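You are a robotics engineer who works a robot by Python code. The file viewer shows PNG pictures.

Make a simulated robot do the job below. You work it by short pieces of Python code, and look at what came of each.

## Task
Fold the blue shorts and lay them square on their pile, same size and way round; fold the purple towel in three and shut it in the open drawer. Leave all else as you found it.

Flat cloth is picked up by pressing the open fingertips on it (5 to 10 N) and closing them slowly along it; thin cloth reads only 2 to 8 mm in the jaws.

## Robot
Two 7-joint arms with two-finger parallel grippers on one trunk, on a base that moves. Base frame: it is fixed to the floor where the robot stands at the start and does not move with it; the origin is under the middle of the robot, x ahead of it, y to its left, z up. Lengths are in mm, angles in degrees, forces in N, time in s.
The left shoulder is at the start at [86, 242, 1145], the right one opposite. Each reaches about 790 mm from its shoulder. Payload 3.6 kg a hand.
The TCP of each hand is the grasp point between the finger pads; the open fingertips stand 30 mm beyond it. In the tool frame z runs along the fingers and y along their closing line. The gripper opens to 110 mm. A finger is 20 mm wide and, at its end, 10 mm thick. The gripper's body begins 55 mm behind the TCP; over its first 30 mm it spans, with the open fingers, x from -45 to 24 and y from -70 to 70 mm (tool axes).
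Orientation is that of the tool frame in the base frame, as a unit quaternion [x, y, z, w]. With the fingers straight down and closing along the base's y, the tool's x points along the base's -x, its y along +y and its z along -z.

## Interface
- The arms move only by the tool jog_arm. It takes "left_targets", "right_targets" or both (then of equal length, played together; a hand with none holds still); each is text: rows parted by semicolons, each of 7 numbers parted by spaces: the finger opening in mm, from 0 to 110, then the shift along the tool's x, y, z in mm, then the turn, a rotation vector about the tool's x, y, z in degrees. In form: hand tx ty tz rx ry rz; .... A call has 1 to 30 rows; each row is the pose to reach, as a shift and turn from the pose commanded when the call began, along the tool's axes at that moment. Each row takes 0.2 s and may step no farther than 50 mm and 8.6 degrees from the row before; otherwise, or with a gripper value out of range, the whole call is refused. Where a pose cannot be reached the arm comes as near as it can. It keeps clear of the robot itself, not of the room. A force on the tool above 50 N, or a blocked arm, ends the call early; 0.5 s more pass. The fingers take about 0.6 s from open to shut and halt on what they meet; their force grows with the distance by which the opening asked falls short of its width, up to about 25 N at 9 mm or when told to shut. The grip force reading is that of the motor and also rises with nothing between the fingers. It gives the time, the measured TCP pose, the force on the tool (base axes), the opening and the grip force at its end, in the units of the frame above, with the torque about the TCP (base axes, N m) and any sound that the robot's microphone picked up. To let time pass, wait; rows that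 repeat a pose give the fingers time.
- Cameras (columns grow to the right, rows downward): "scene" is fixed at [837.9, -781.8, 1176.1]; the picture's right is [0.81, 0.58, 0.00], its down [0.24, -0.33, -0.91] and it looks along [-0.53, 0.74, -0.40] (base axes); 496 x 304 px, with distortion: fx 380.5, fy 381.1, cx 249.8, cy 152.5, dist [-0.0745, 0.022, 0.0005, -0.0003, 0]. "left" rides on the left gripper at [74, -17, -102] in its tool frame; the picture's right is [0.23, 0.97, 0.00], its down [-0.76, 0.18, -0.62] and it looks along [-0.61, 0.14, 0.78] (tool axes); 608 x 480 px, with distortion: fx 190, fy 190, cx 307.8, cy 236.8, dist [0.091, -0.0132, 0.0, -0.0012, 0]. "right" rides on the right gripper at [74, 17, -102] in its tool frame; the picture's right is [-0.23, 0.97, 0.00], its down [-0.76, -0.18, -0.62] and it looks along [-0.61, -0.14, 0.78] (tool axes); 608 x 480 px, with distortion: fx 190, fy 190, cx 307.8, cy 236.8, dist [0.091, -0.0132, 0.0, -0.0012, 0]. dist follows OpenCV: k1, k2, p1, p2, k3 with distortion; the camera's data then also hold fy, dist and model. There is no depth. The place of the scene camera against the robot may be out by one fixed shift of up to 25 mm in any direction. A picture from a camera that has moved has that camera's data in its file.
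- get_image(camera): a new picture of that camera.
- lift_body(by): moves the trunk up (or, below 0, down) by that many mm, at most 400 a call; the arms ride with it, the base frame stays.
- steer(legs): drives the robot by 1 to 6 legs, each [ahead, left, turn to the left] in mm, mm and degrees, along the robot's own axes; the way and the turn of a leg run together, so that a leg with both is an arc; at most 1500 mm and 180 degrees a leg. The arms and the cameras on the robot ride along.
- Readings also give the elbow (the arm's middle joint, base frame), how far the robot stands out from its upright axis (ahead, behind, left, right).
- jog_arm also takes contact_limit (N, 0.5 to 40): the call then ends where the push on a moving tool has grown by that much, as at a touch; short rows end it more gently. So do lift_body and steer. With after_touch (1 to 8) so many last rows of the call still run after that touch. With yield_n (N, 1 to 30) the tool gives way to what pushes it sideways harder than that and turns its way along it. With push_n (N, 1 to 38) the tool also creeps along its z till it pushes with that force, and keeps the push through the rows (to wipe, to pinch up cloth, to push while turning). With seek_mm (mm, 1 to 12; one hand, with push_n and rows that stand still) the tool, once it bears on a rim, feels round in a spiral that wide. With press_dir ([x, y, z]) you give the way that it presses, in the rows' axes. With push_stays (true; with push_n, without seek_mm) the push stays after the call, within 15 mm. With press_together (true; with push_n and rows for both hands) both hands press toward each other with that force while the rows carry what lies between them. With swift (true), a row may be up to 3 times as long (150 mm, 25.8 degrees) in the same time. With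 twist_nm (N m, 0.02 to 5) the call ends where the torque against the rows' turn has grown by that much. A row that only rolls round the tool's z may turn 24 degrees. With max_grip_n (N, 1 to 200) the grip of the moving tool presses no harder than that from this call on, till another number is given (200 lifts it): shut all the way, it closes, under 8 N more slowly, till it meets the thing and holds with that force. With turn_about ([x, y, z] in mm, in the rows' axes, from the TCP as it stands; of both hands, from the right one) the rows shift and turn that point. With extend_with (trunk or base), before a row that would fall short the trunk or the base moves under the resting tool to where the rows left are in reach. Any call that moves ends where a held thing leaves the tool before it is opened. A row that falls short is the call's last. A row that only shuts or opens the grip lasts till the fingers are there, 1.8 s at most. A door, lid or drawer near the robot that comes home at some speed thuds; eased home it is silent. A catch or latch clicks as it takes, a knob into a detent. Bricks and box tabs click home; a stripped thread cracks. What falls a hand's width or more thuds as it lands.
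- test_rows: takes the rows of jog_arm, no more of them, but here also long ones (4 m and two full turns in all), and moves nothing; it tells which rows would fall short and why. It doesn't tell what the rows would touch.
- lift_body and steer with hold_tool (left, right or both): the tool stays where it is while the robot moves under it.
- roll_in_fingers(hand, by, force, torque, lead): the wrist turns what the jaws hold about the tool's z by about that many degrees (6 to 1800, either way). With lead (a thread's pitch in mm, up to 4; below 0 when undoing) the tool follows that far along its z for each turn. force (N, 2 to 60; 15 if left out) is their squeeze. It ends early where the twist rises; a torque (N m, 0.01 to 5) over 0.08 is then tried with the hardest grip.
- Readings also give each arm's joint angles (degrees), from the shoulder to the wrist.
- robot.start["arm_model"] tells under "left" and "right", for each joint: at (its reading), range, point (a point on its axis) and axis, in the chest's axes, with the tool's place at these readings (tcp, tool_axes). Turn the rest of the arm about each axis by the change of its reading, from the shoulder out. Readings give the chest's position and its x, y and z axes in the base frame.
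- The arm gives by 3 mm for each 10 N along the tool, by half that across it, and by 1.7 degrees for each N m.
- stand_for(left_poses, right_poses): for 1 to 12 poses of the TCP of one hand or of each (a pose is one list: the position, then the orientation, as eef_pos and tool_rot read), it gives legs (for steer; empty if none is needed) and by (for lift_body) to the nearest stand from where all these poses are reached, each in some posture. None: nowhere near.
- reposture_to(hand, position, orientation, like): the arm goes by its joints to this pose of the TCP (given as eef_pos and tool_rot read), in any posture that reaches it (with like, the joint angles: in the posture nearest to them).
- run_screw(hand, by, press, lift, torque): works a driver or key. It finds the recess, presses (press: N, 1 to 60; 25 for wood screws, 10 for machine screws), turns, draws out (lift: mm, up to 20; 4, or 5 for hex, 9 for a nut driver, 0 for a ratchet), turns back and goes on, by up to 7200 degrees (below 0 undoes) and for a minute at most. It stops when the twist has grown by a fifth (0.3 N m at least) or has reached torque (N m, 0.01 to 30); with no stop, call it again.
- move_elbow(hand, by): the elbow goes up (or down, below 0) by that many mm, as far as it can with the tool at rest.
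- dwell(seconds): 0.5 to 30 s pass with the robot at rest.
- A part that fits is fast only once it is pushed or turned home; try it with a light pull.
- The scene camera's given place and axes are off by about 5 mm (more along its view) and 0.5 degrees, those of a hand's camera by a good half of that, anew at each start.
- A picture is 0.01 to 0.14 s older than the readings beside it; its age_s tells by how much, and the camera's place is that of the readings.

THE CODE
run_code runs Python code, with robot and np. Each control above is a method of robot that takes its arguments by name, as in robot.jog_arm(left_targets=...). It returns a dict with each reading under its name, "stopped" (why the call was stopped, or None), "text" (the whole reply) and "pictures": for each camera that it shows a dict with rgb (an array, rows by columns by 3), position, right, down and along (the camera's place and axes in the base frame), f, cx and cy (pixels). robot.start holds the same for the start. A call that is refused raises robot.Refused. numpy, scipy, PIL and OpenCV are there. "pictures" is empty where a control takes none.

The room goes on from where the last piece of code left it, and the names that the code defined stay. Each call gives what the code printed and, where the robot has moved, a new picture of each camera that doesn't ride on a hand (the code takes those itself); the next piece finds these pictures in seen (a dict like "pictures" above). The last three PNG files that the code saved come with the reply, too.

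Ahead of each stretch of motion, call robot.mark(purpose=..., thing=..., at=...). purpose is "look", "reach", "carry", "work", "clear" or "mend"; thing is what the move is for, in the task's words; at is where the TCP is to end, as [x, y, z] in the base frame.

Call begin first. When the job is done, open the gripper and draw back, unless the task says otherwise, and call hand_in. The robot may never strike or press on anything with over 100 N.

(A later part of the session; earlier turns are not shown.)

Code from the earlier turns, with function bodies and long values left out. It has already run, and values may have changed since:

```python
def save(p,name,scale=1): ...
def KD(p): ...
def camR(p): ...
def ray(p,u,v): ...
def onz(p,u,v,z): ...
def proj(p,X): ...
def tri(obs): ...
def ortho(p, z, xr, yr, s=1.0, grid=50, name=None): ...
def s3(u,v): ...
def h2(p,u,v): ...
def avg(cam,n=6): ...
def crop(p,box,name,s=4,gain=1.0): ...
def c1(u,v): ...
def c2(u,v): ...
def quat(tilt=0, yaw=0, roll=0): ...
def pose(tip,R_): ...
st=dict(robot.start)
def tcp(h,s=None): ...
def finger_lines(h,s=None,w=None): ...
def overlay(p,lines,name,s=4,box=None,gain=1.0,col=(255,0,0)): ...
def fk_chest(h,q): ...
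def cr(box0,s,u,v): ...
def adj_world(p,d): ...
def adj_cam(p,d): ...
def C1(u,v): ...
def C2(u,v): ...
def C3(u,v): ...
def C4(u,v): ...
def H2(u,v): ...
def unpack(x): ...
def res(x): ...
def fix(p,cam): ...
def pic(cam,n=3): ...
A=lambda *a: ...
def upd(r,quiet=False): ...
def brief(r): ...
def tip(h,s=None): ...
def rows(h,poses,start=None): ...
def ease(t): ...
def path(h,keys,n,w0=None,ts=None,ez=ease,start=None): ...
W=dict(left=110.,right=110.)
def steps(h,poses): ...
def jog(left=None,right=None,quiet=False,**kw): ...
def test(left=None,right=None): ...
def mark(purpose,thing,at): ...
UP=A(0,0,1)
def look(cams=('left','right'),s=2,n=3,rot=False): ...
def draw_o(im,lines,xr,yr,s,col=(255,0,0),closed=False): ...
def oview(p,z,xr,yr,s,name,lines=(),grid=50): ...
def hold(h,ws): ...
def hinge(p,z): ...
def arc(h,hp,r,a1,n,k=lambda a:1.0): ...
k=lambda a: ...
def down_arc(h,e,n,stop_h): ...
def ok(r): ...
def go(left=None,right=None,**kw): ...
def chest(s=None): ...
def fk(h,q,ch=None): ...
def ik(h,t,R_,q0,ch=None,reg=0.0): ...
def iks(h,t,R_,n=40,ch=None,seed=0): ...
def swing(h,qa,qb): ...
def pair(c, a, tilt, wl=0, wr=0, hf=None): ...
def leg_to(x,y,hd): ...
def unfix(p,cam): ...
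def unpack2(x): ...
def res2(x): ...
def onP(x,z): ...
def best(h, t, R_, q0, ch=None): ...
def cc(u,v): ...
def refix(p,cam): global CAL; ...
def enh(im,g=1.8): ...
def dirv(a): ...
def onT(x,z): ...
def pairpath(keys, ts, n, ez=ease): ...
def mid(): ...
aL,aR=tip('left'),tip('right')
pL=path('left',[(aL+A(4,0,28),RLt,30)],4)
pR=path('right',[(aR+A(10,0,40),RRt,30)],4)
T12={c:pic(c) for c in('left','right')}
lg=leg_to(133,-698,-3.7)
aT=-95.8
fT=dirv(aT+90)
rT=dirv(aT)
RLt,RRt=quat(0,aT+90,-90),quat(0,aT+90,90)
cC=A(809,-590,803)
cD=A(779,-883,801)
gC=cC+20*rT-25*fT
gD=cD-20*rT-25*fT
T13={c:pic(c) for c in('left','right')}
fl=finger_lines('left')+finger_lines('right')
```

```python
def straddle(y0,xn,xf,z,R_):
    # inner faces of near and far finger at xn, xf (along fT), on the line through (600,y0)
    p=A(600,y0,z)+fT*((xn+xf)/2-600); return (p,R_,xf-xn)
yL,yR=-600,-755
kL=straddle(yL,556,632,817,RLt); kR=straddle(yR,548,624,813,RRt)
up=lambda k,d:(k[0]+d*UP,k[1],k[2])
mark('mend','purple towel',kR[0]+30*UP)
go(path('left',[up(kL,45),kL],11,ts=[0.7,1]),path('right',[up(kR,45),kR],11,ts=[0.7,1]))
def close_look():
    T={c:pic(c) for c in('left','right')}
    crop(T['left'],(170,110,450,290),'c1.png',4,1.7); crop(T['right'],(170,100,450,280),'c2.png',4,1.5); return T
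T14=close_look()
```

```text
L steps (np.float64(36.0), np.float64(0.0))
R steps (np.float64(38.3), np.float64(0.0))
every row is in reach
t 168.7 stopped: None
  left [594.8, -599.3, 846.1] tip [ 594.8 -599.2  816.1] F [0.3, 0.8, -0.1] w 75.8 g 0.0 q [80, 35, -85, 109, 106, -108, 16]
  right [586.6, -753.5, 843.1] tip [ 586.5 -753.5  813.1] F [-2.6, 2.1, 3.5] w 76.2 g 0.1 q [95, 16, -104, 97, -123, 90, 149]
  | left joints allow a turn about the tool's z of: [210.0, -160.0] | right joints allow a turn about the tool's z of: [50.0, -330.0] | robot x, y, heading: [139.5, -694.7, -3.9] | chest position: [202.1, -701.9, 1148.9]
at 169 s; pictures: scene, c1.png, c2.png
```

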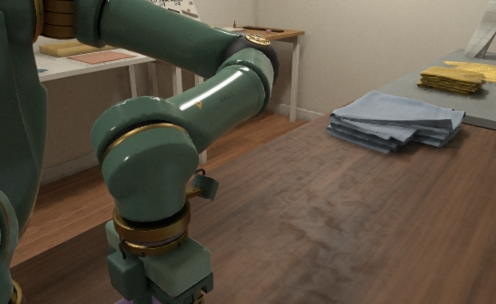

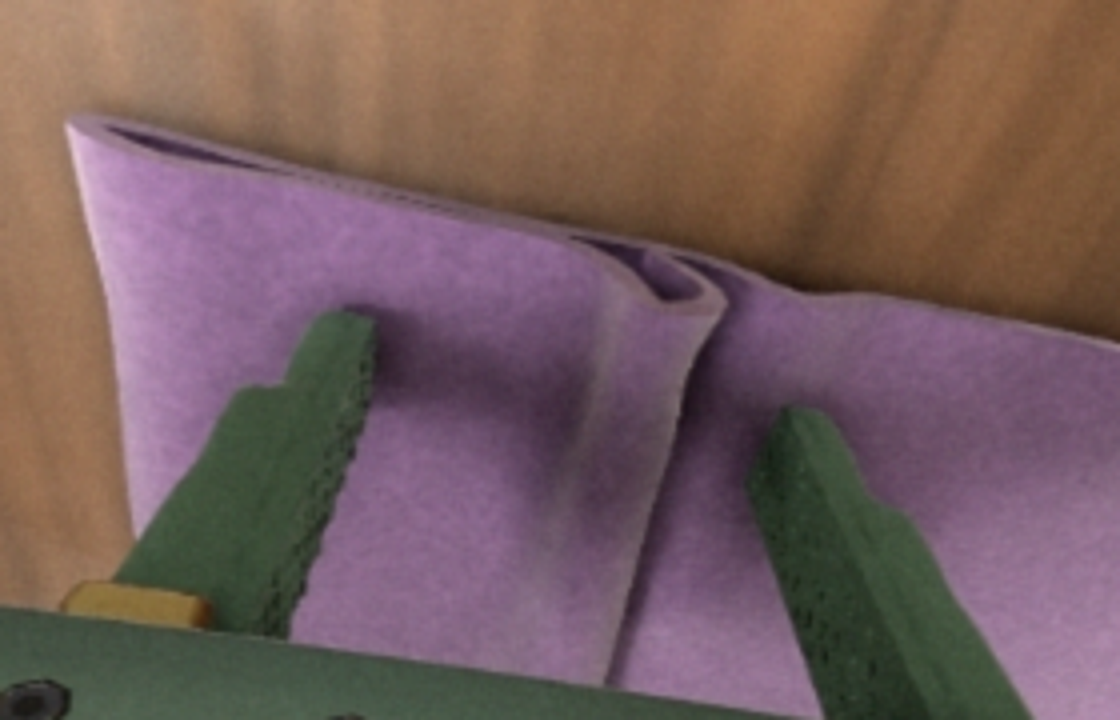

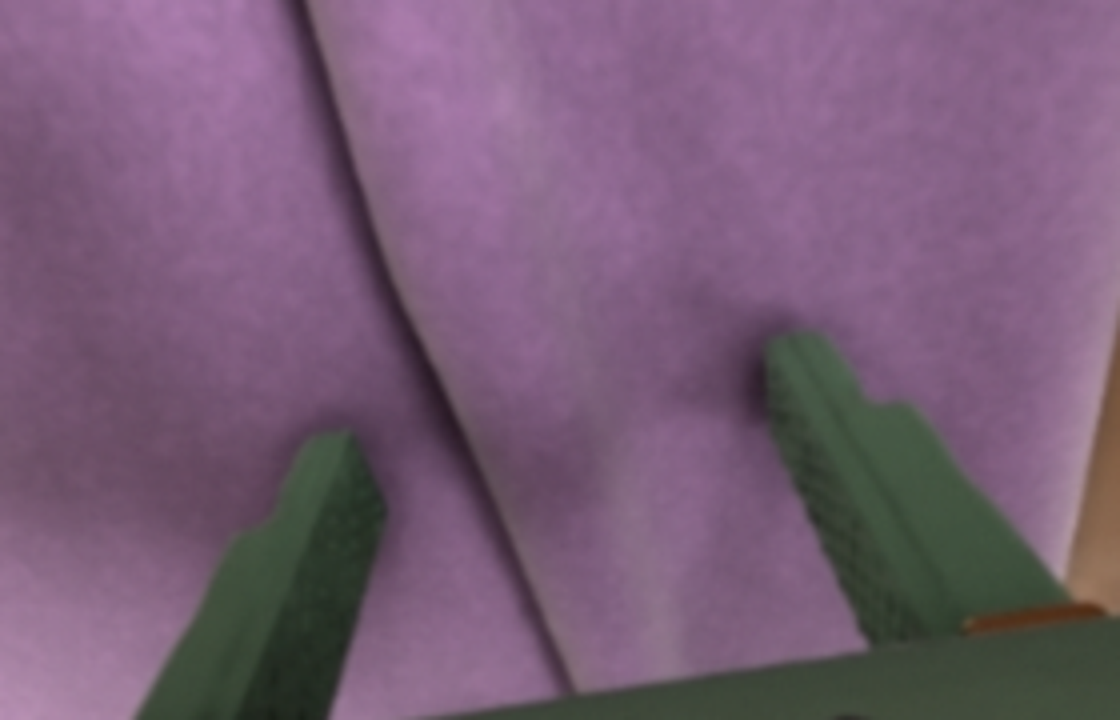

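```python
print(tip('left'),tip('right'),W)
import inspect
close_look()
```

```text
[ 594.76428625 -599.1706502   816.10030012] [ 586.47509191 -753.45096112  813.10030012] {'left': np.float64(76.0), 'right': np.float64(76.0)}
at 169 s; pictures: c1.png, c2.png
```

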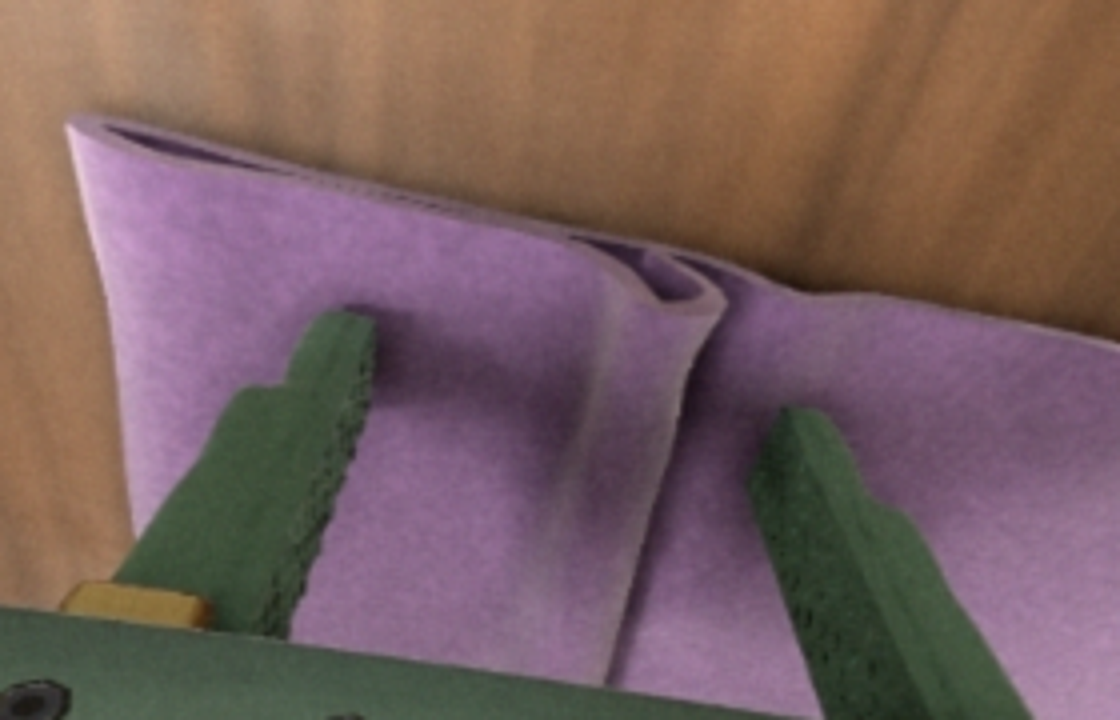

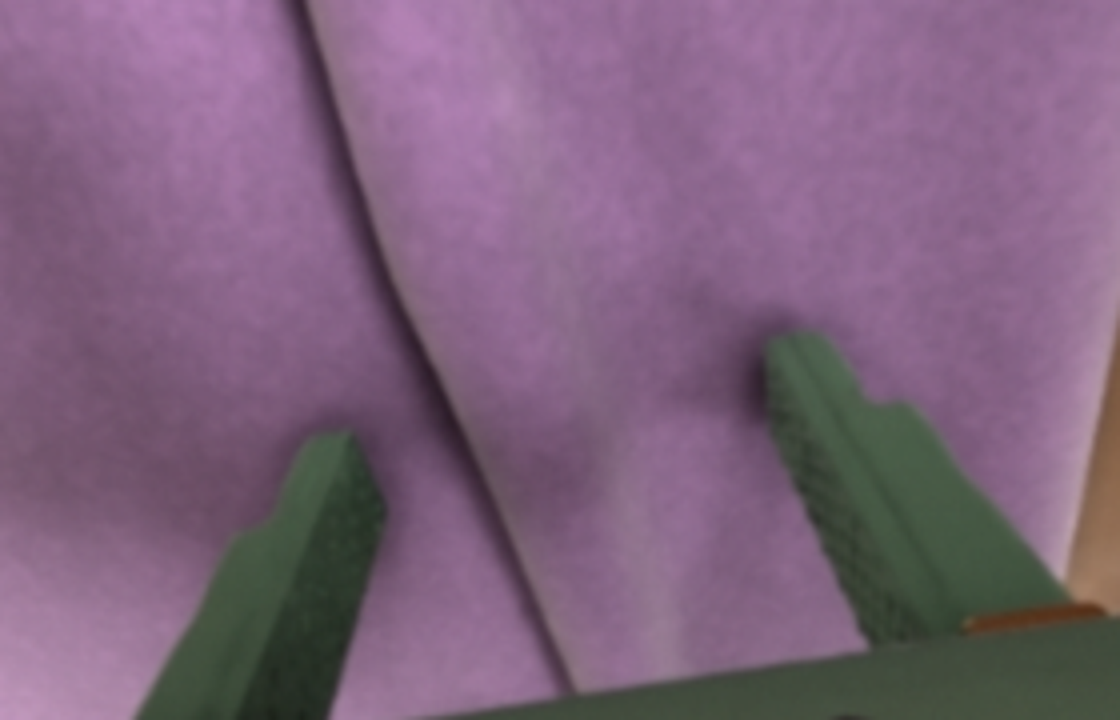

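```python
T=look()
print(st)
```

```text
': None, 'text': "time: 168.7\nleft_eef_pos: [594.8, -599.3, 846.1]\nleft_tool_rot: [0.743, 0.669, 0.001, -0.002]\nleft_force: [0.3, 0.8, -0.1]\nleft_ft_torque: [-0.11, 0.05, 0.03]\nleft_width: 75.8\nleft_grasp_force: 0.0\nleft_joint angles: [79.8, 34.7, -84.8, 108.6, 106.4, -108.4, 15.8]\nleft_elbow: [502.8, -326.0, 1051.0]\nright_eef_pos: [586.6, -753.5, 843.1]\nright_tool_rot: [-0.669, 0.743, 0.002, -0.001]\nright_force: [-2.6, 2.1, 3.5]\nright_ft_torque: [-0.28, -0.38, 0.01]\nright_width: 76.2\nright_grasp_force: 0.1\nright_joint angles: [95.3, 15.6, -104.1, 97.1, -123.4, 89.6, 148.8]\nright_elbow: [507.1, -1021.1, 1109.9]\nleft joints allow a turn about the tool's z of: [210.0, -160.0]\nright joints allow a turn about the tool's z of: [50.0, -330.0]\ntrunk travel left (down, up): [-262.0, 501.0]\nrobot x, y, heading: [139.5, -694.7, -3.9]\nstands out: [520.0, 330.0, 460.0, 360.0]\nchest position: [202.1, -701.9, 1148.9]\nchest axes: [[0.9807, -0.0658, -0.1841], [0.0669, 0.9978, -0.0001], [0.1837, -0.0123, 0.9829]]", 'time': 168.7, 'left_eef_pos': [594.8, -599.3, 846.1], 'left_tool_rot': [0.743, 0.669, 0.001, -0.002], 'left_force': [0.3, 0.8, -0.1], 'left_ft_torque': [-0.11, 0.05, 0.03], 'left_width': 75.8, 'left_grasp_force': 0.0, 'left_joint angles': [79.8, 34.7, -84.8, 108.6, 106.4, -108.4, 15.8], 'left_elbow': [502.8, -326.0, 1051.0], 'right_eef_pos': [586.6, -753.5, 843.1], 'right_tool_rot': [-0.669, 0.743, 0.002, -0.001], 'right_force': [-2.6, 2.1, 3.5], 'right_ft_torque': [-0.28, -0.38, 0.01], 'right_width': 76.2, 'right_grasp_force': 0.1, 'right_joint angles': [95.3, 15.6, -104.1, 97.1, -123.4, 89.6, 148.8], 'right_elbow': [507.1, -1021.1, 1109.9], 'trunk travel left (down, up)': [-262.0, 501.0], 'robot x, y, heading':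 [139.5, -694.7, -3.9], 'stands out': [520.0, 330.0, 460.0, 360.0], 'chest position': [202.1, -701.9, 1148.9], 'chest axes': [[0.9807, -0.0658, -0.1841], [0.0669, 0.9978, -0.0001], [0.1837, -0.0123, 0.9829]], 'pictures': {'scene': {'position': array([ 837.9, -781.8, 1176.1]), 'right': array([0.8115, 0.5843, 0.    ]), 'down': array([ 0.2366, -0.3285, -0.9144]), 'along': array([-0.5343,  0.742 , -0.4048]), 'f': 380.5, 'cx': 249.8, 'cy': 152.5, 'fy': 381.1, 'dist': array([-0.0745,  0.022 ,  0.0005, -0.0003,  0.    ]), 'model': 'radial', 'age_s': 0.084, 'rgb': array([[[157, 150, 133],
        [159, 152, 135],
        [160, 152, 135],
        ...,
        [177, 170, 152],
        [175, 167, 150],
        [175, 168, 149]],

       [[156, 149, 133],
        [157, 150, 133],
        [158, 150, 133],
        ...,
        [185, 178, 162],
        [185, 178, 160],
        [184, 177, 159]],

       [[158, 150, 135],
        [157, 149, 132],
        [157, 149, 132],
        ...,
        [185, 179, 162],
        [184, 178, 160],
        [186, 180, 161]],

       ...,

       [[ 99,  73,  56],
        [101,  76,  58],
        [104,  78,  59],
        ...,
        [135, 142, 148],
        [135, 142, 148],
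        [134, 142, 146]],

       [[101,  75,  57],
        [101,  75,  57],
        [ 99,  74,  56],
        ...,
        [136, 143, 149],
        [134, 140, 146],
        [133, 142, 147]],

       [[104,  78,  61],
        [ 98,  74,  55],
        [ 95,  71,  53],
        ...,
        [133, 140, 146],
        [130, 138, 144],
        [130, 138, 146]]], shape=(304, 496, 3), dtype=uint8)}, 'right': {'position': array([ 214.2, -361.2, 1129.3]), 'right': array([0.2255, 0.9742, 0.0097]), 'down': array([ 0.7618, -0.1826,  0.6215]), 'along': array([ 0.6072, -0.1327, -0.7834]), 'f': 190.0, 'cx': 307.8, 'cy': 236.8, 'fy': 190.0, 'dist': array([ 0.091 , -0.0132,  0.    , -0.0012,  0.    ]), 'model': 'radial', 'age_s': 0.087, 'rgb': array([[[147,  99,  71],
        [145,  99,  70],
        [144,  99,  69],
        ...,
        [136, 100,  74],
        [130,  93,  68],
        [119,  84,  58]],

       [[146,  99,  70],
        [145,  99,  70],
        [145,  98,  69],
        ...,
        [133,  96,  69],
        [135,  98,  70],
        [136,  98,  71]],

       [[145,  99,  70],
        [145,  99,  70],
        [145,  98,  70],
        ...,
        [142, 103,  75],
        [144, 104,  76],
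        [146, 107,  78]],

       ...,

       [[195, 184, 161],
        [194, 182, 160],
        [195, 184, 161],
        ...,
        [101, 115,  94],
        [101, 115,  94],
        [103, 117,  97]],

       [[194, 182, 159],
        [194, 182, 159],
        [195, 183, 160],
        ...,
        [102, 117,  95],
        [101, 116,  94],
        [103, 117,  96]],

       [[194, 182, 159],
        [194, 183, 160],
        [194, 182, 159],
        ...,
        [103, 118,  97],
        [102, 117,  96],
        [103, 117,  95]]], shape=(480, 608, 3), dtype=uint8)}, 'left': {'position': array([ 419.6,    3.2, 1146.2]), 'right': array([-0.2342,  0.9722,  0.0021]), 'down': array([0.7565, 0.1809, 0.6285]), 'along': array([ 0.6106,  0.1487, -0.7778]), 'f': 190.0, 'cx': 307.8, 'cy': 236.8, 'fy': 190.0, 'dist': array([ 0.091 , -0.0132,  0.    , -0.0012,  0.    ]), 'model': 'radial', 'age_s': 0.08, 'rgb': array([[[120, 122, 127],
        [118, 125, 128],
        [119, 123, 128],
        ...,
        [114,  85,  62],
        [115,  86,  62],
        [117,  87,  63]],

       [[119, 124, 128],
        [119, 126, 130],
        [118, 125, 130],
        ...,
        [117,  85,  65],
        [117,  86,  64],
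        [116,  86,  64]],

       [[119, 124, 129],
        [117, 122, 126],
        [113, 121, 125],
        ...,
        [117,  85,  66],
        [116,  84,  65],
        [115,  83,  63]],

       ...,

       [[ 98, 109,  91],
        [ 94, 109,  89],
        [ 95, 109,  90],
        ...,
        [104, 109,  89],
        [124, 127, 106],
        [148, 149, 129]],

       [[ 96, 108,  89],
        [ 94, 109,  89],
        [ 96, 110,  91],
        ...,
        [ 97, 102,  84],
        [108, 111,  92],
        [125, 128, 110]],

       [[ 96, 109,  89],
        [ 99, 112,  92],
        [ 97, 110,  90],
        ...,
        [ 94, 102,  83],
        [101, 107,  87],
        [115, 119, 101]]], shape=(480, 608, 3), dtype=uint8)}}, 'arm_model': {'left': {'at': [111.74, 14.19, -88.13, 88.54, 139.31, -116.6, 114.4], 'range': [[-66.0, 170.0], [-23.0, 147.0], [-147.0, 147.0], [2.0, 144.0], [-164.0, 164.0], [-164.0, 164.0], [-172.0, 172.0]], 'point': [[19.4, 173.9, 0.2], [19.4, 241.9, 0.1], [103.7, 264.8, 33.8], [306.6, 290.1, 115.8], [354.7, 209.3, 138.3], [401.3, 20.8, 163.8], [411.8, 21.0, 109.8]], 'axis': [[0.0, -1.0, 0.0002], [-0.3708, 0.0002, 0.9287], [-0.9004, -0.2452, -0.3595], [0.3781, -0.0319, -0.9252], [-0.2383, 0.9624, -0.1305], [-0.8725, 0.3499, 0.3411], [-0.1907, -0.003, 0.9816]], 'slides': [False, False, False, False, False, False, False], 'tcp': [437.6, 21.4, -22.7], 'tool_axes': [[-0.9816, -0.0079, -0.1907], [-0.0084, 1.0, 0.0014], [0.1907, 0.003, -0.9816]]}, 'right': {'at': [31.82, 127.98, -22.22, 141.41, -84.99, 77.1, -170.96], 'range': [[-66.0, 170.0], [-23.0, 147.0], [-147.0, 147.0], [2.0, 144.0], [-164.0, 164.0], [-164.0, 164.0], [-172.0, 172.0]], 'point': [[19.4, -173.5, 0.2], [19.4, -241.5, 0.2], [-11.0, -315.3, 49.2], [-54.4, -494.2, 170.2], [38.8, -470.5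, 161.0], [203.8, -378.3, 109.7], [214.0, -377.7, 55.6]], 'axis': [[0.0, -1.0, 0.0002], [-0.8494, -0.0001, -0.5277], [-0.3248, -0.7881, 0.5228], [-0.0638, 0.5698, 0.8193], [0.8425, 0.4708, -0.2618], [-0.0449, 0.8596, -0.5091], [0.1848, 0.0095, -0.9827]], 'slides': [False, False, False, False, False, False, False], 'tcp': [238.9, -376.4, -77.0], 'tool_axes': [[-0.9828, -0.0024, -0.1849], [-0.0042, 1.0, 0.0089], [0.1848, 0.0095, -0.9827]]}}, "left joints allow a turn about the tool's z of": [210.0, -160.0], "right joints allow a turn about the tool's z of": [50.0, -330.0], 'left_mean force': [0.46, -0.63, 8.97], 'right_mean force': [-2.31, 2.65, 5.25], 'right hand out of reach, approached as far as the arm can': 'row 7 (row 7: joint 1, 2 at its end (1 is at the shoulder); short by 5.0 mm and 0.0 degrees)'}
at 169 s; pictures: left.png, right.png
```

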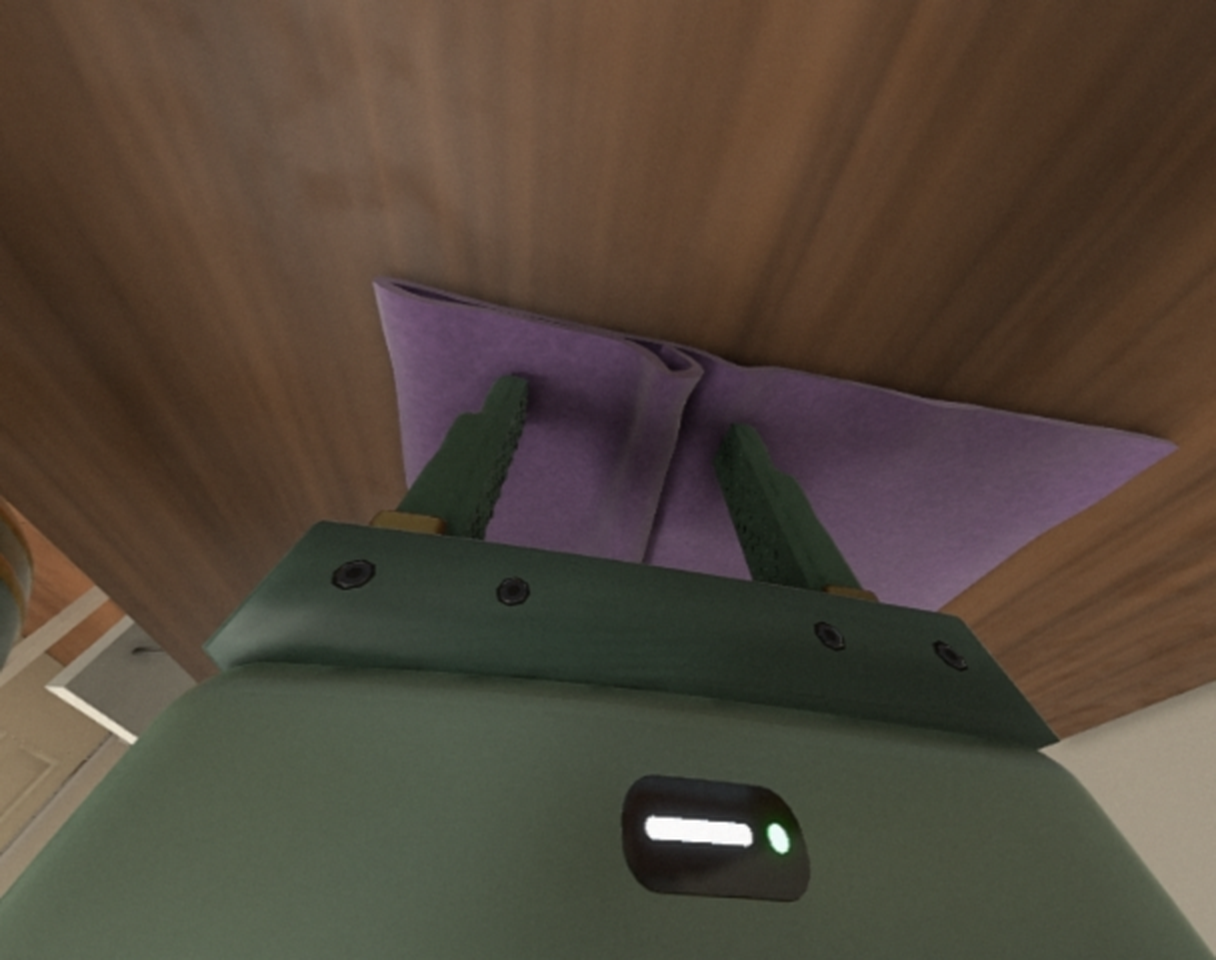

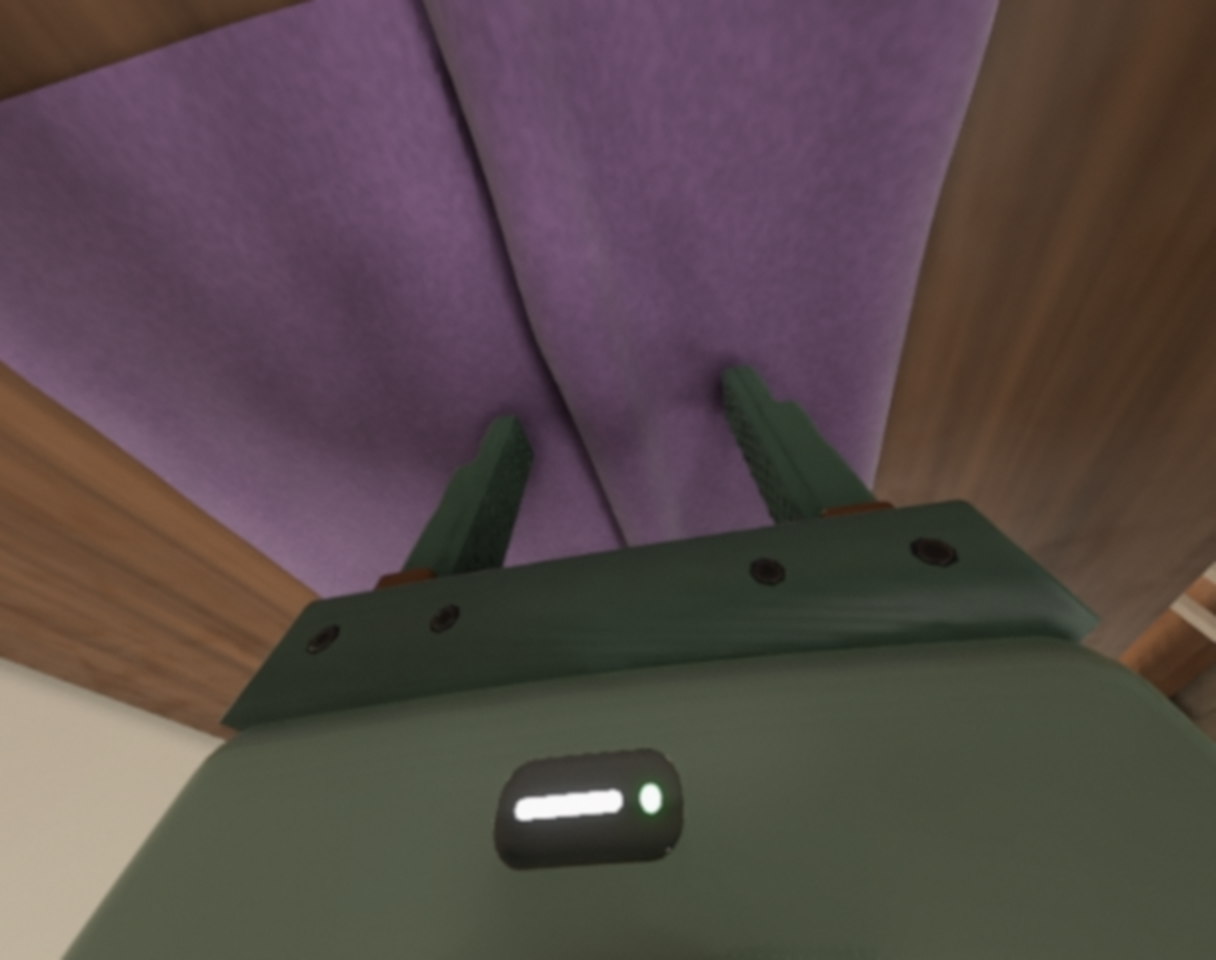

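```python
kL=straddle(yL,546,590,815,RLt); kR=straddle(yR,538,583,812,RRt)
mark('mend','purple towel',kL[0]+30*UP)
go(path('left',[kL],7),path('right',[kR],7))
T=close_look()
```

```text
L steps (np.float64(4.8), np.float64(0.1))
R steps (np.float64(4.6), np.float64(0.1))
every row is in reach
t 170.6 stopped: None
  left [567.4, -596.9, 845.3] tip [ 567.4 -596.9  815.3] F [0.7, 0.6, 0.1] w 43.8 g 0.0 q [79, 37, -86, 115, 105, -108, 20]
  right [560.5, -751.0, 841.8] tip [ 560.7 -750.9  811.8] F [-2.4, 2.2, 3.4] w 45.1 g 0.0 q [96, 16, -105, 103, -125, 89, 155]
  | left joints allow a turn about the tool's z of: [200.0, -150.0] | right joints allow a turn about the tool's z of: [40.0, -330.0] | robot x, y, heading: [139.5, -694.7, -3.9] | chest position: [202.1, -701.7, 1149.5]
at 171 s; pictures: scene, c1.png, c2.png
```

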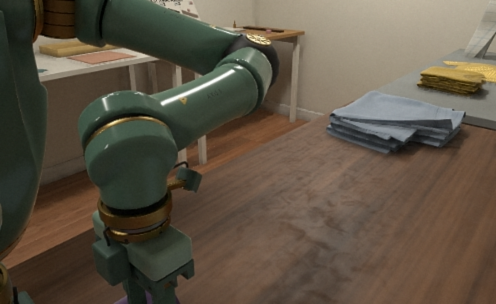

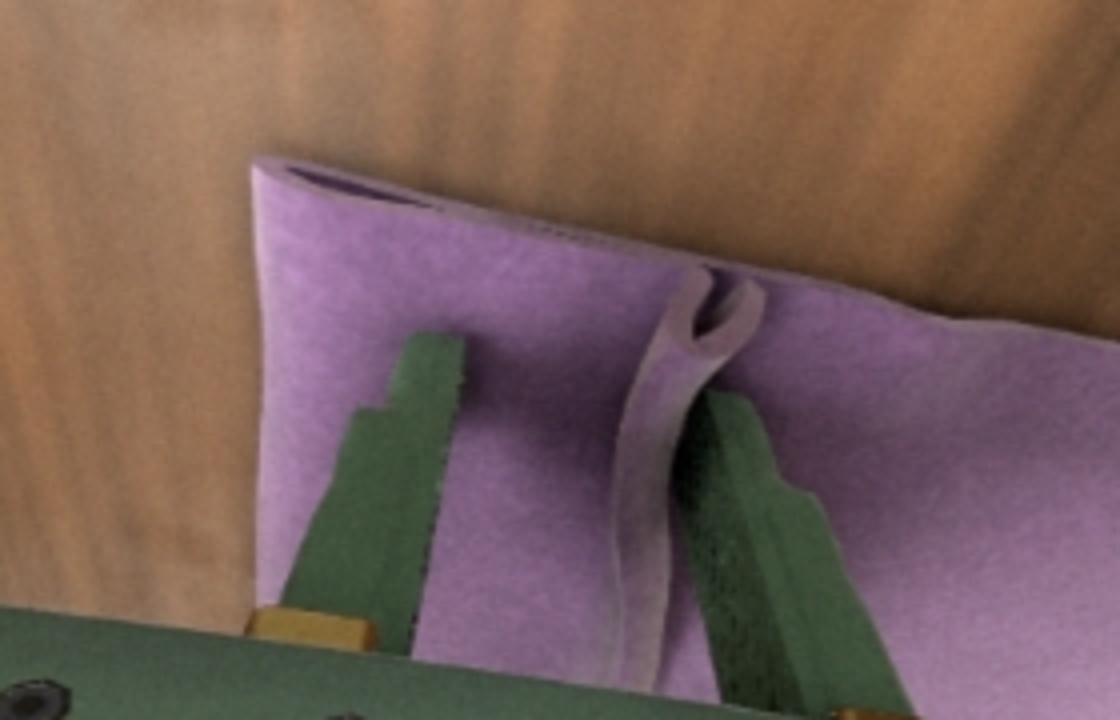

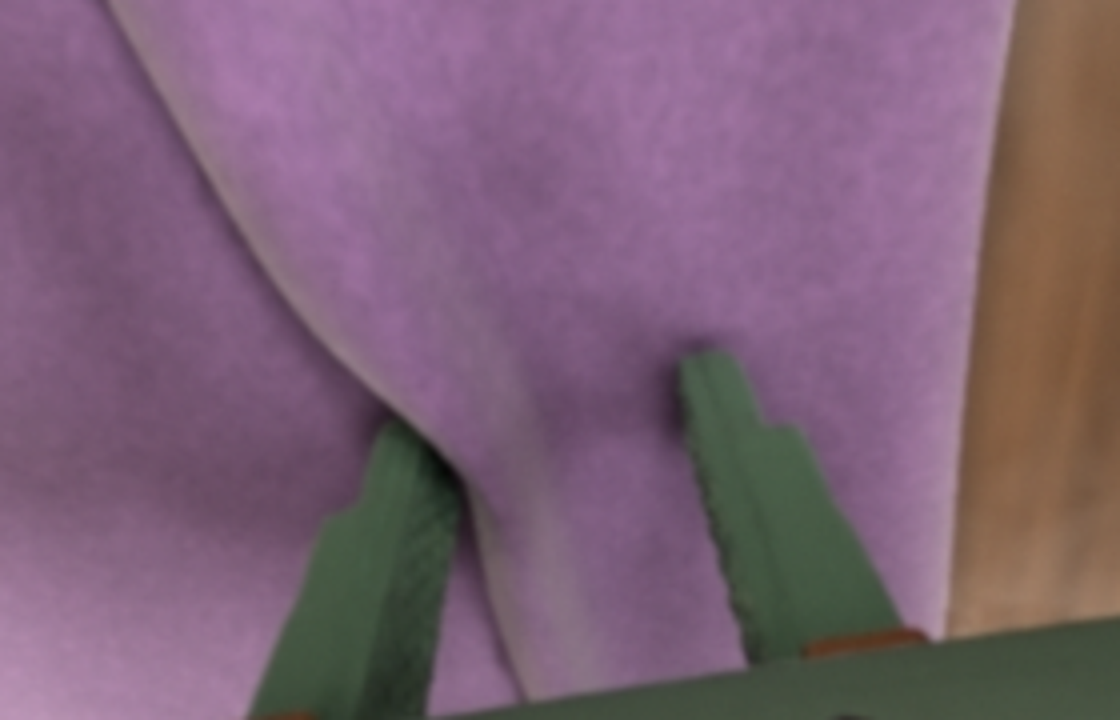

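```python
p=T['left']
def onside(p,u,v,P0=A(511,-562,0),P1=A(806,-590,0)):
    a=onz(p,u,v,800); o=np.asarray(p['position']); d=a-o
    n=np.cross(P1-P0,UP); n/=np.linalg.norm(n)
    return o+d*((P0-o)@n)/(d@n)
for q in [(255,160),(440,210),(560,232),(700,265),(680,320),(700,350),(755,320),(752,280),(880,298),(950,320)]:
    u,v=cr((170,110),4,*q); print(q,onside(p,u,v).round(),onz(p,u,v,804).round())
crop(p,(310,155,390,225),'c1.png',12,1.9)
crop(T['right'],(190,20,370,280),'c2.png',4,1.6)
```

```text
(255, 160) [ 511. -562.  807.] [ 510. -563.  804.]
(440, 210) [ 541. -565.  809.] [ 540. -566.  804.]
(560, 232) [ 561. -567.  806.] [ 561. -568.  804.]
(700, 265) [ 587. -569.  807.] [ 587. -570.  804.]
(680, 320) [ 579. -568.  833.] [ 586. -581.  804.]
(700, 350) [ 581. -569.  842.] [ 592. -587.  804.]
(755, 320) [ 593. -570.  827.] [ 600. -579.  804.]
(752, 280) [ 596. -570.  809.] [ 598. -572.  804.]
(880, 298) [ 622. -572.  805.] [ 622. -573.  804.]
(950, 320) [ 633. -574.  809.] [ 636. -576.  804.]
at 171 s; pictures: c1.png, c2.png
```

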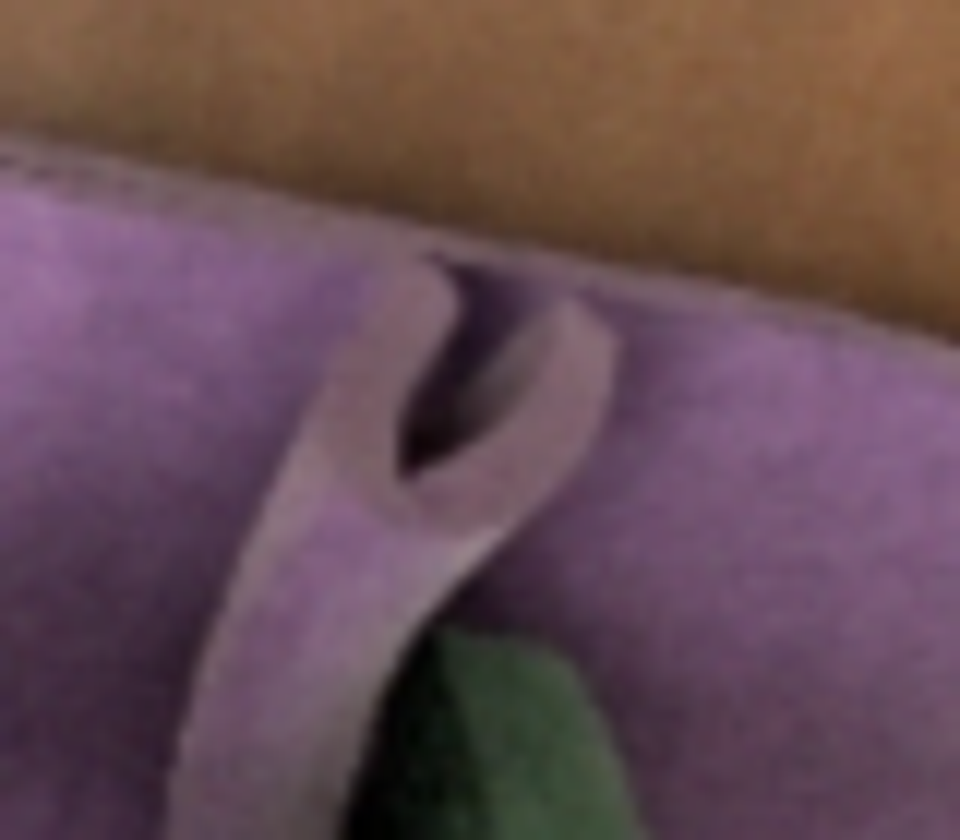

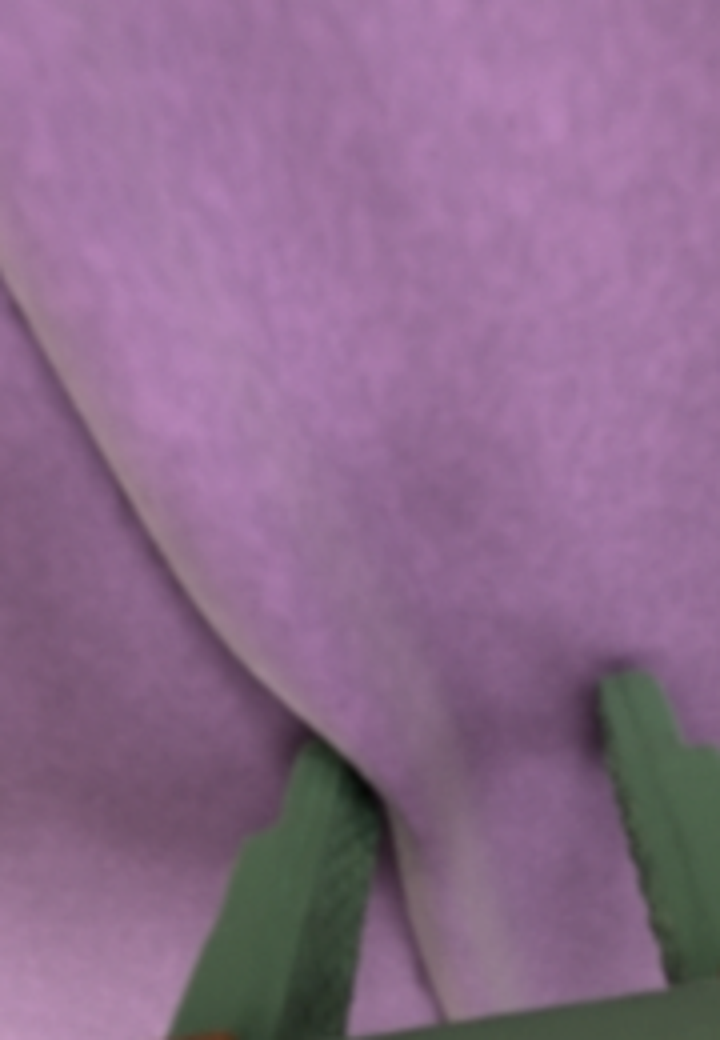

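```python
def ony(y0,x,z): return A(600,y0,z)+fT*(x-600)
kL1=straddle(yL,560,591,828,RLt); kR1=straddle(yR,550,584,820,RRt)
kL2=(ony(yL,583,828),RLt,10); kR2=(ony(yR,574,820),RRt,10)
mark('mend','purple towel',kL2[0]+30*UP)
L=path('left',[kL1,kL2],6,ts=[.45,1])+[(kL2[0],RLt,2.5)]*2
R=path('right',[kR1,kR2],6,ts=[.45,1])+[(kR2[0],RRt,2.5)]*2
go(L,R)
T=close_look()
```

```text
L steps (np.float64(6.7), np.float64(0.1))
R steps (np.float64(4.6), np.float64(0.1))
every row is in reach
t 172.6 stopped: None
  left [583.7, -599.1, 858.3] tip [ 583.8 -599.   828.3] F [0.4, 0.8, -0.1] w 5.8 g 10.0 q [81, 36, -86, 112, 108, -109, 19]
  right [574.9, -752.2, 849.5] tip [ 574.7 -752.2  819.5] F [-2.5, 2.3, 3.2] w 6.1 g 8.2 q [96, 16, -105, 100, -123, 90, 151]
  | left joints allow a turn about the tool's z of: [200.0, -160.0] | right joints allow a turn about the tool's z of: [40.0, -330.0] | robot x, y, heading: [139.5, -694.7, -3.9] | chest position: [202.1, -701.6, 1149.5]
at 173 s; pictures: scene, c1.png, c2.png
```

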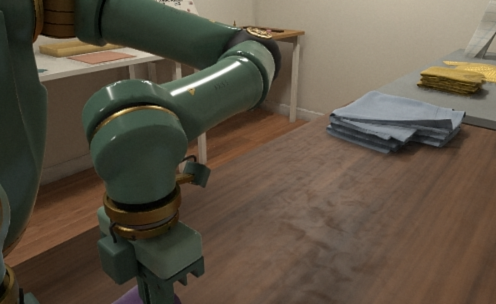

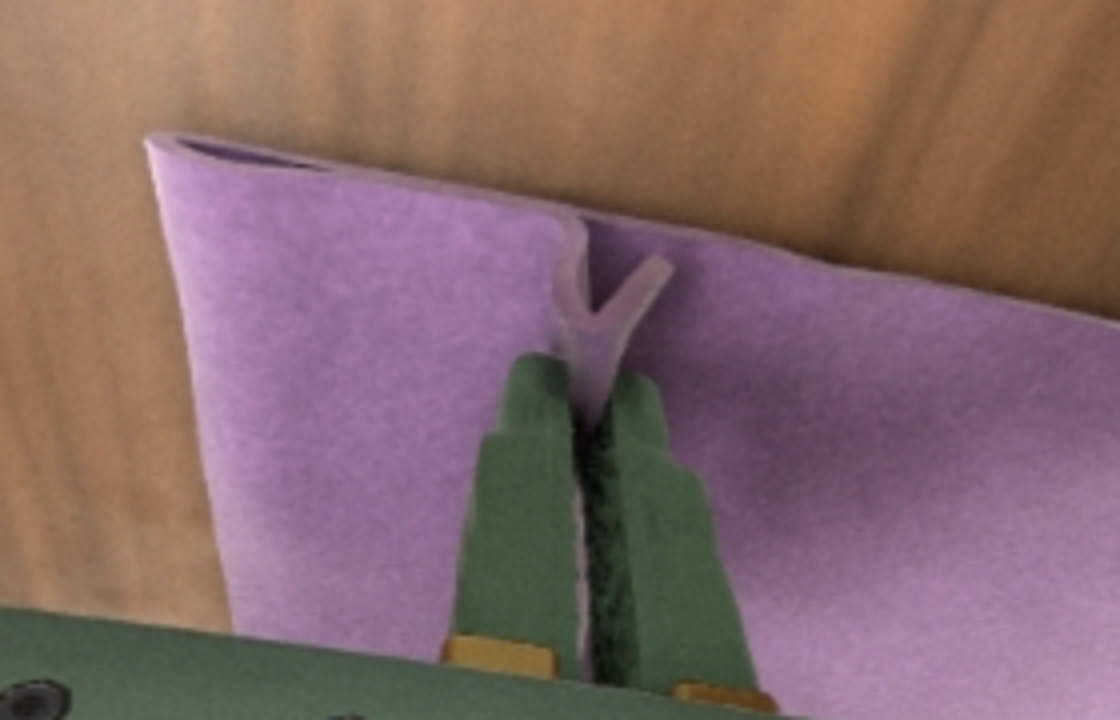

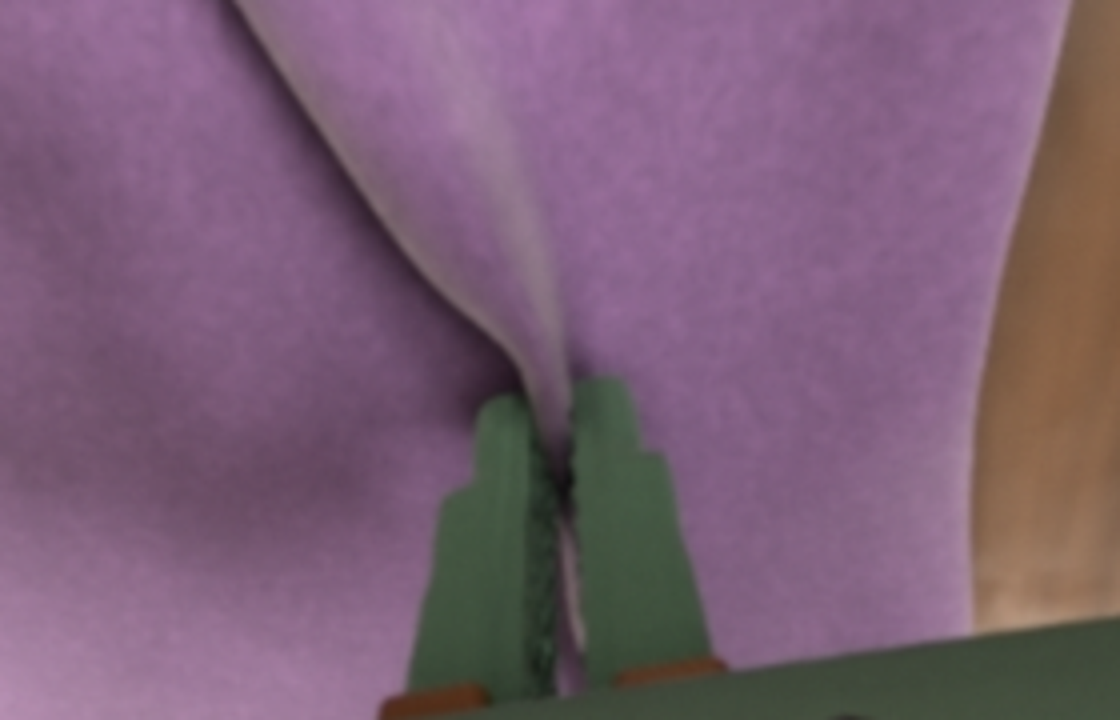

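```python
yw=aT+90
kL=(ony(yL,603,833),quat(24,yw,-90),2.5); kR=(ony(yR,590,827),quat(24,yw,90),2.5)
mark('mend','purple towel',kL[0]+A(-12,0,27))
go(path('left',[kL],6),path('right',[kR],6))
T=close_look()
```

```text
L steps (np.float64(1.5), np.float64(4.9))
R steps (np.float64(1.3), np.float64(5.0))
every row is in reach
t 174.3 stopped: None
  left [590.2, -598.5, 859.6] tip [ 602.4 -599.8  832.2] F [0.4, 0.9, 0.2] w 5.4 g 10.5 q [75, 40, -86, 126, 78, -108, 28]
  right [577.7, -752.4, 854.8] tip [ 590.  -753.8  827.5] F [-2.6, 1.3, 2.8] w 6.1 g 8.0 q [99, 14, -111, 114, -153, 94, 172]
  | left joints allow a turn about the tool's z of: [200.0, -150.0] | right joints allow a turn about the tool's z of: [10.0, -360.0] | robot x, y, heading: [139.5, -694.8, -3.9] | chest position: [202.4, -701.8, 1149.0]
at 174 s; pictures: scene, c1.png, c2.png
```

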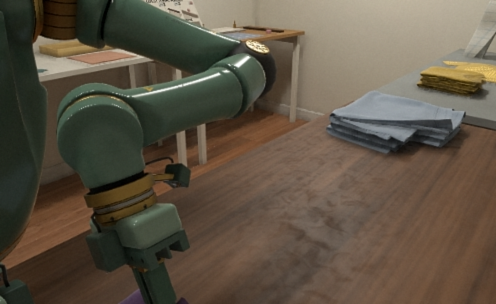

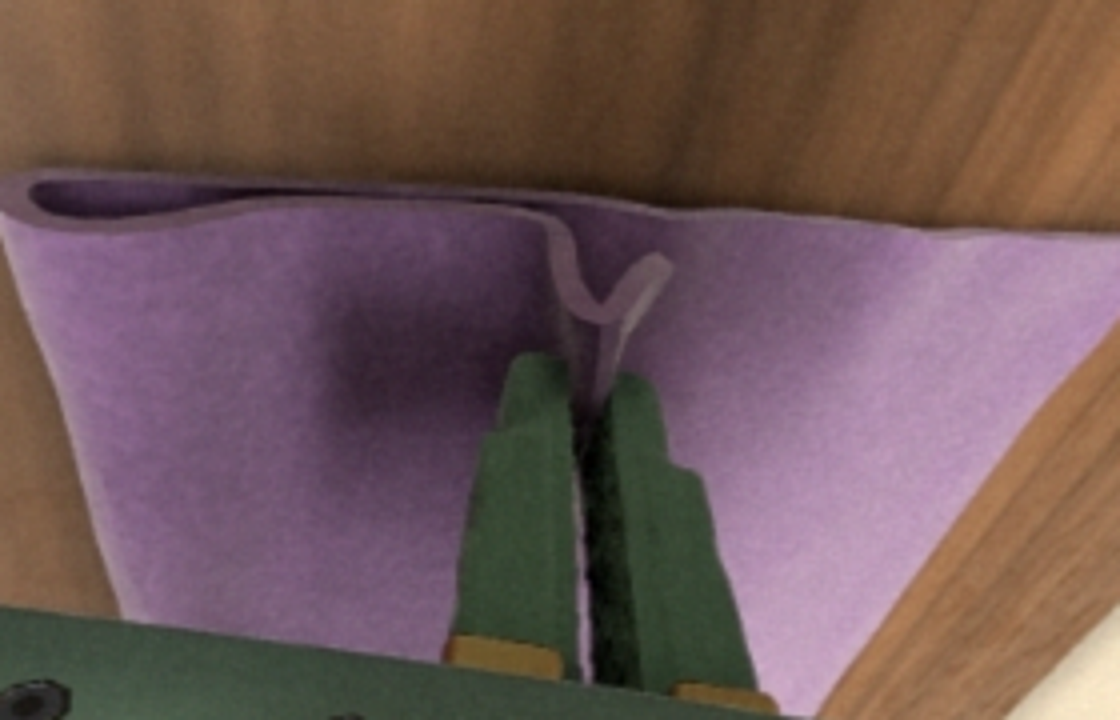

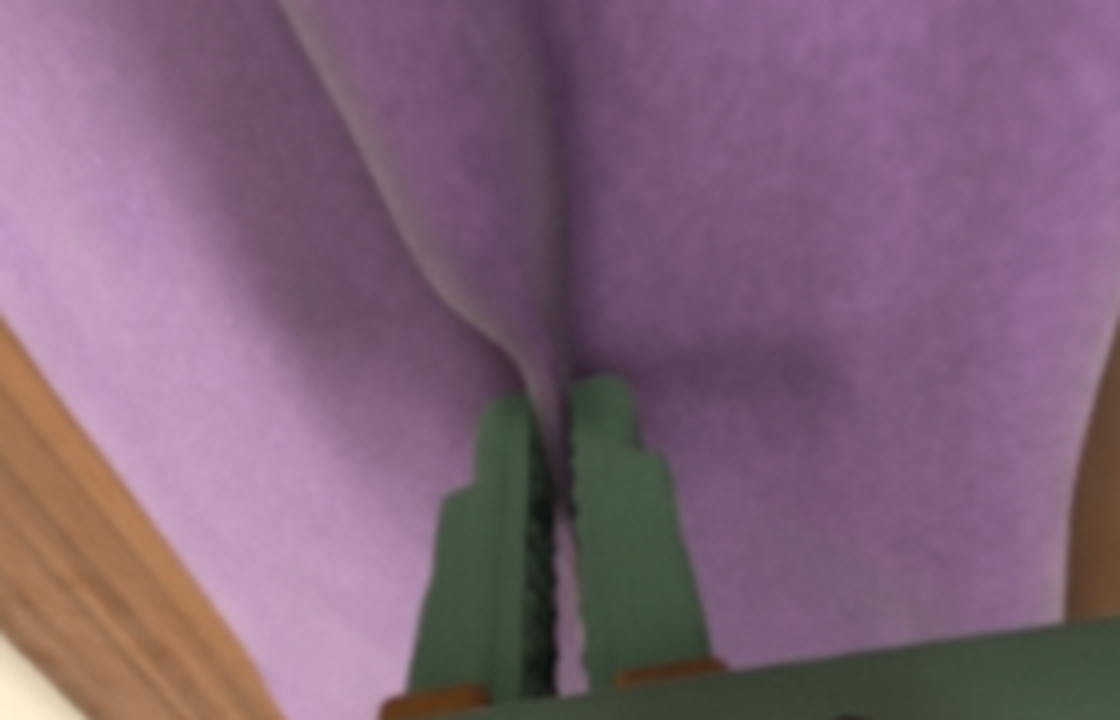

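```python
T=look(); p=T['left']
for q in [(-5,195),(120,225),(250,203),(500,210),(555,230),(570,290),(600,315),(660,262),(670,215),(930,232)]:
    u,v=cr((170,110),4,*q); print(q,onside(p,u,v).round(),onz(p,u,v,804).round())
```

```text
(-5, 195) [ 522. -563.  822.] [ 519. -570.  804.]
(120, 225) [ 535. -564.  828.] [ 533. -574.  804.]
(250, 203) [ 551. -566.  817.] [ 552. -571.  804.]
(500, 210) [ 593. -570.  810.] [ 596. -572.  804.]
(555, 230) [ 601. -571.  818.] [ 608. -576.  804.]
(570, 290) [ 593. -570.  842.] [ 613. -589.  804.]
(600, 315) [ 594. -570.  850.] [ 621. -596.  804.]
(660, 262) [ 616. -572.  830.] [ 634. -584.  804.]
(670, 215) [ 632. -573.  806.] [ 634. -574.  804.]
(930, 232) [ 707. -581.  807.] [ 711. -582.  804.]
at 174 s; pictures: left.png, right.png
```

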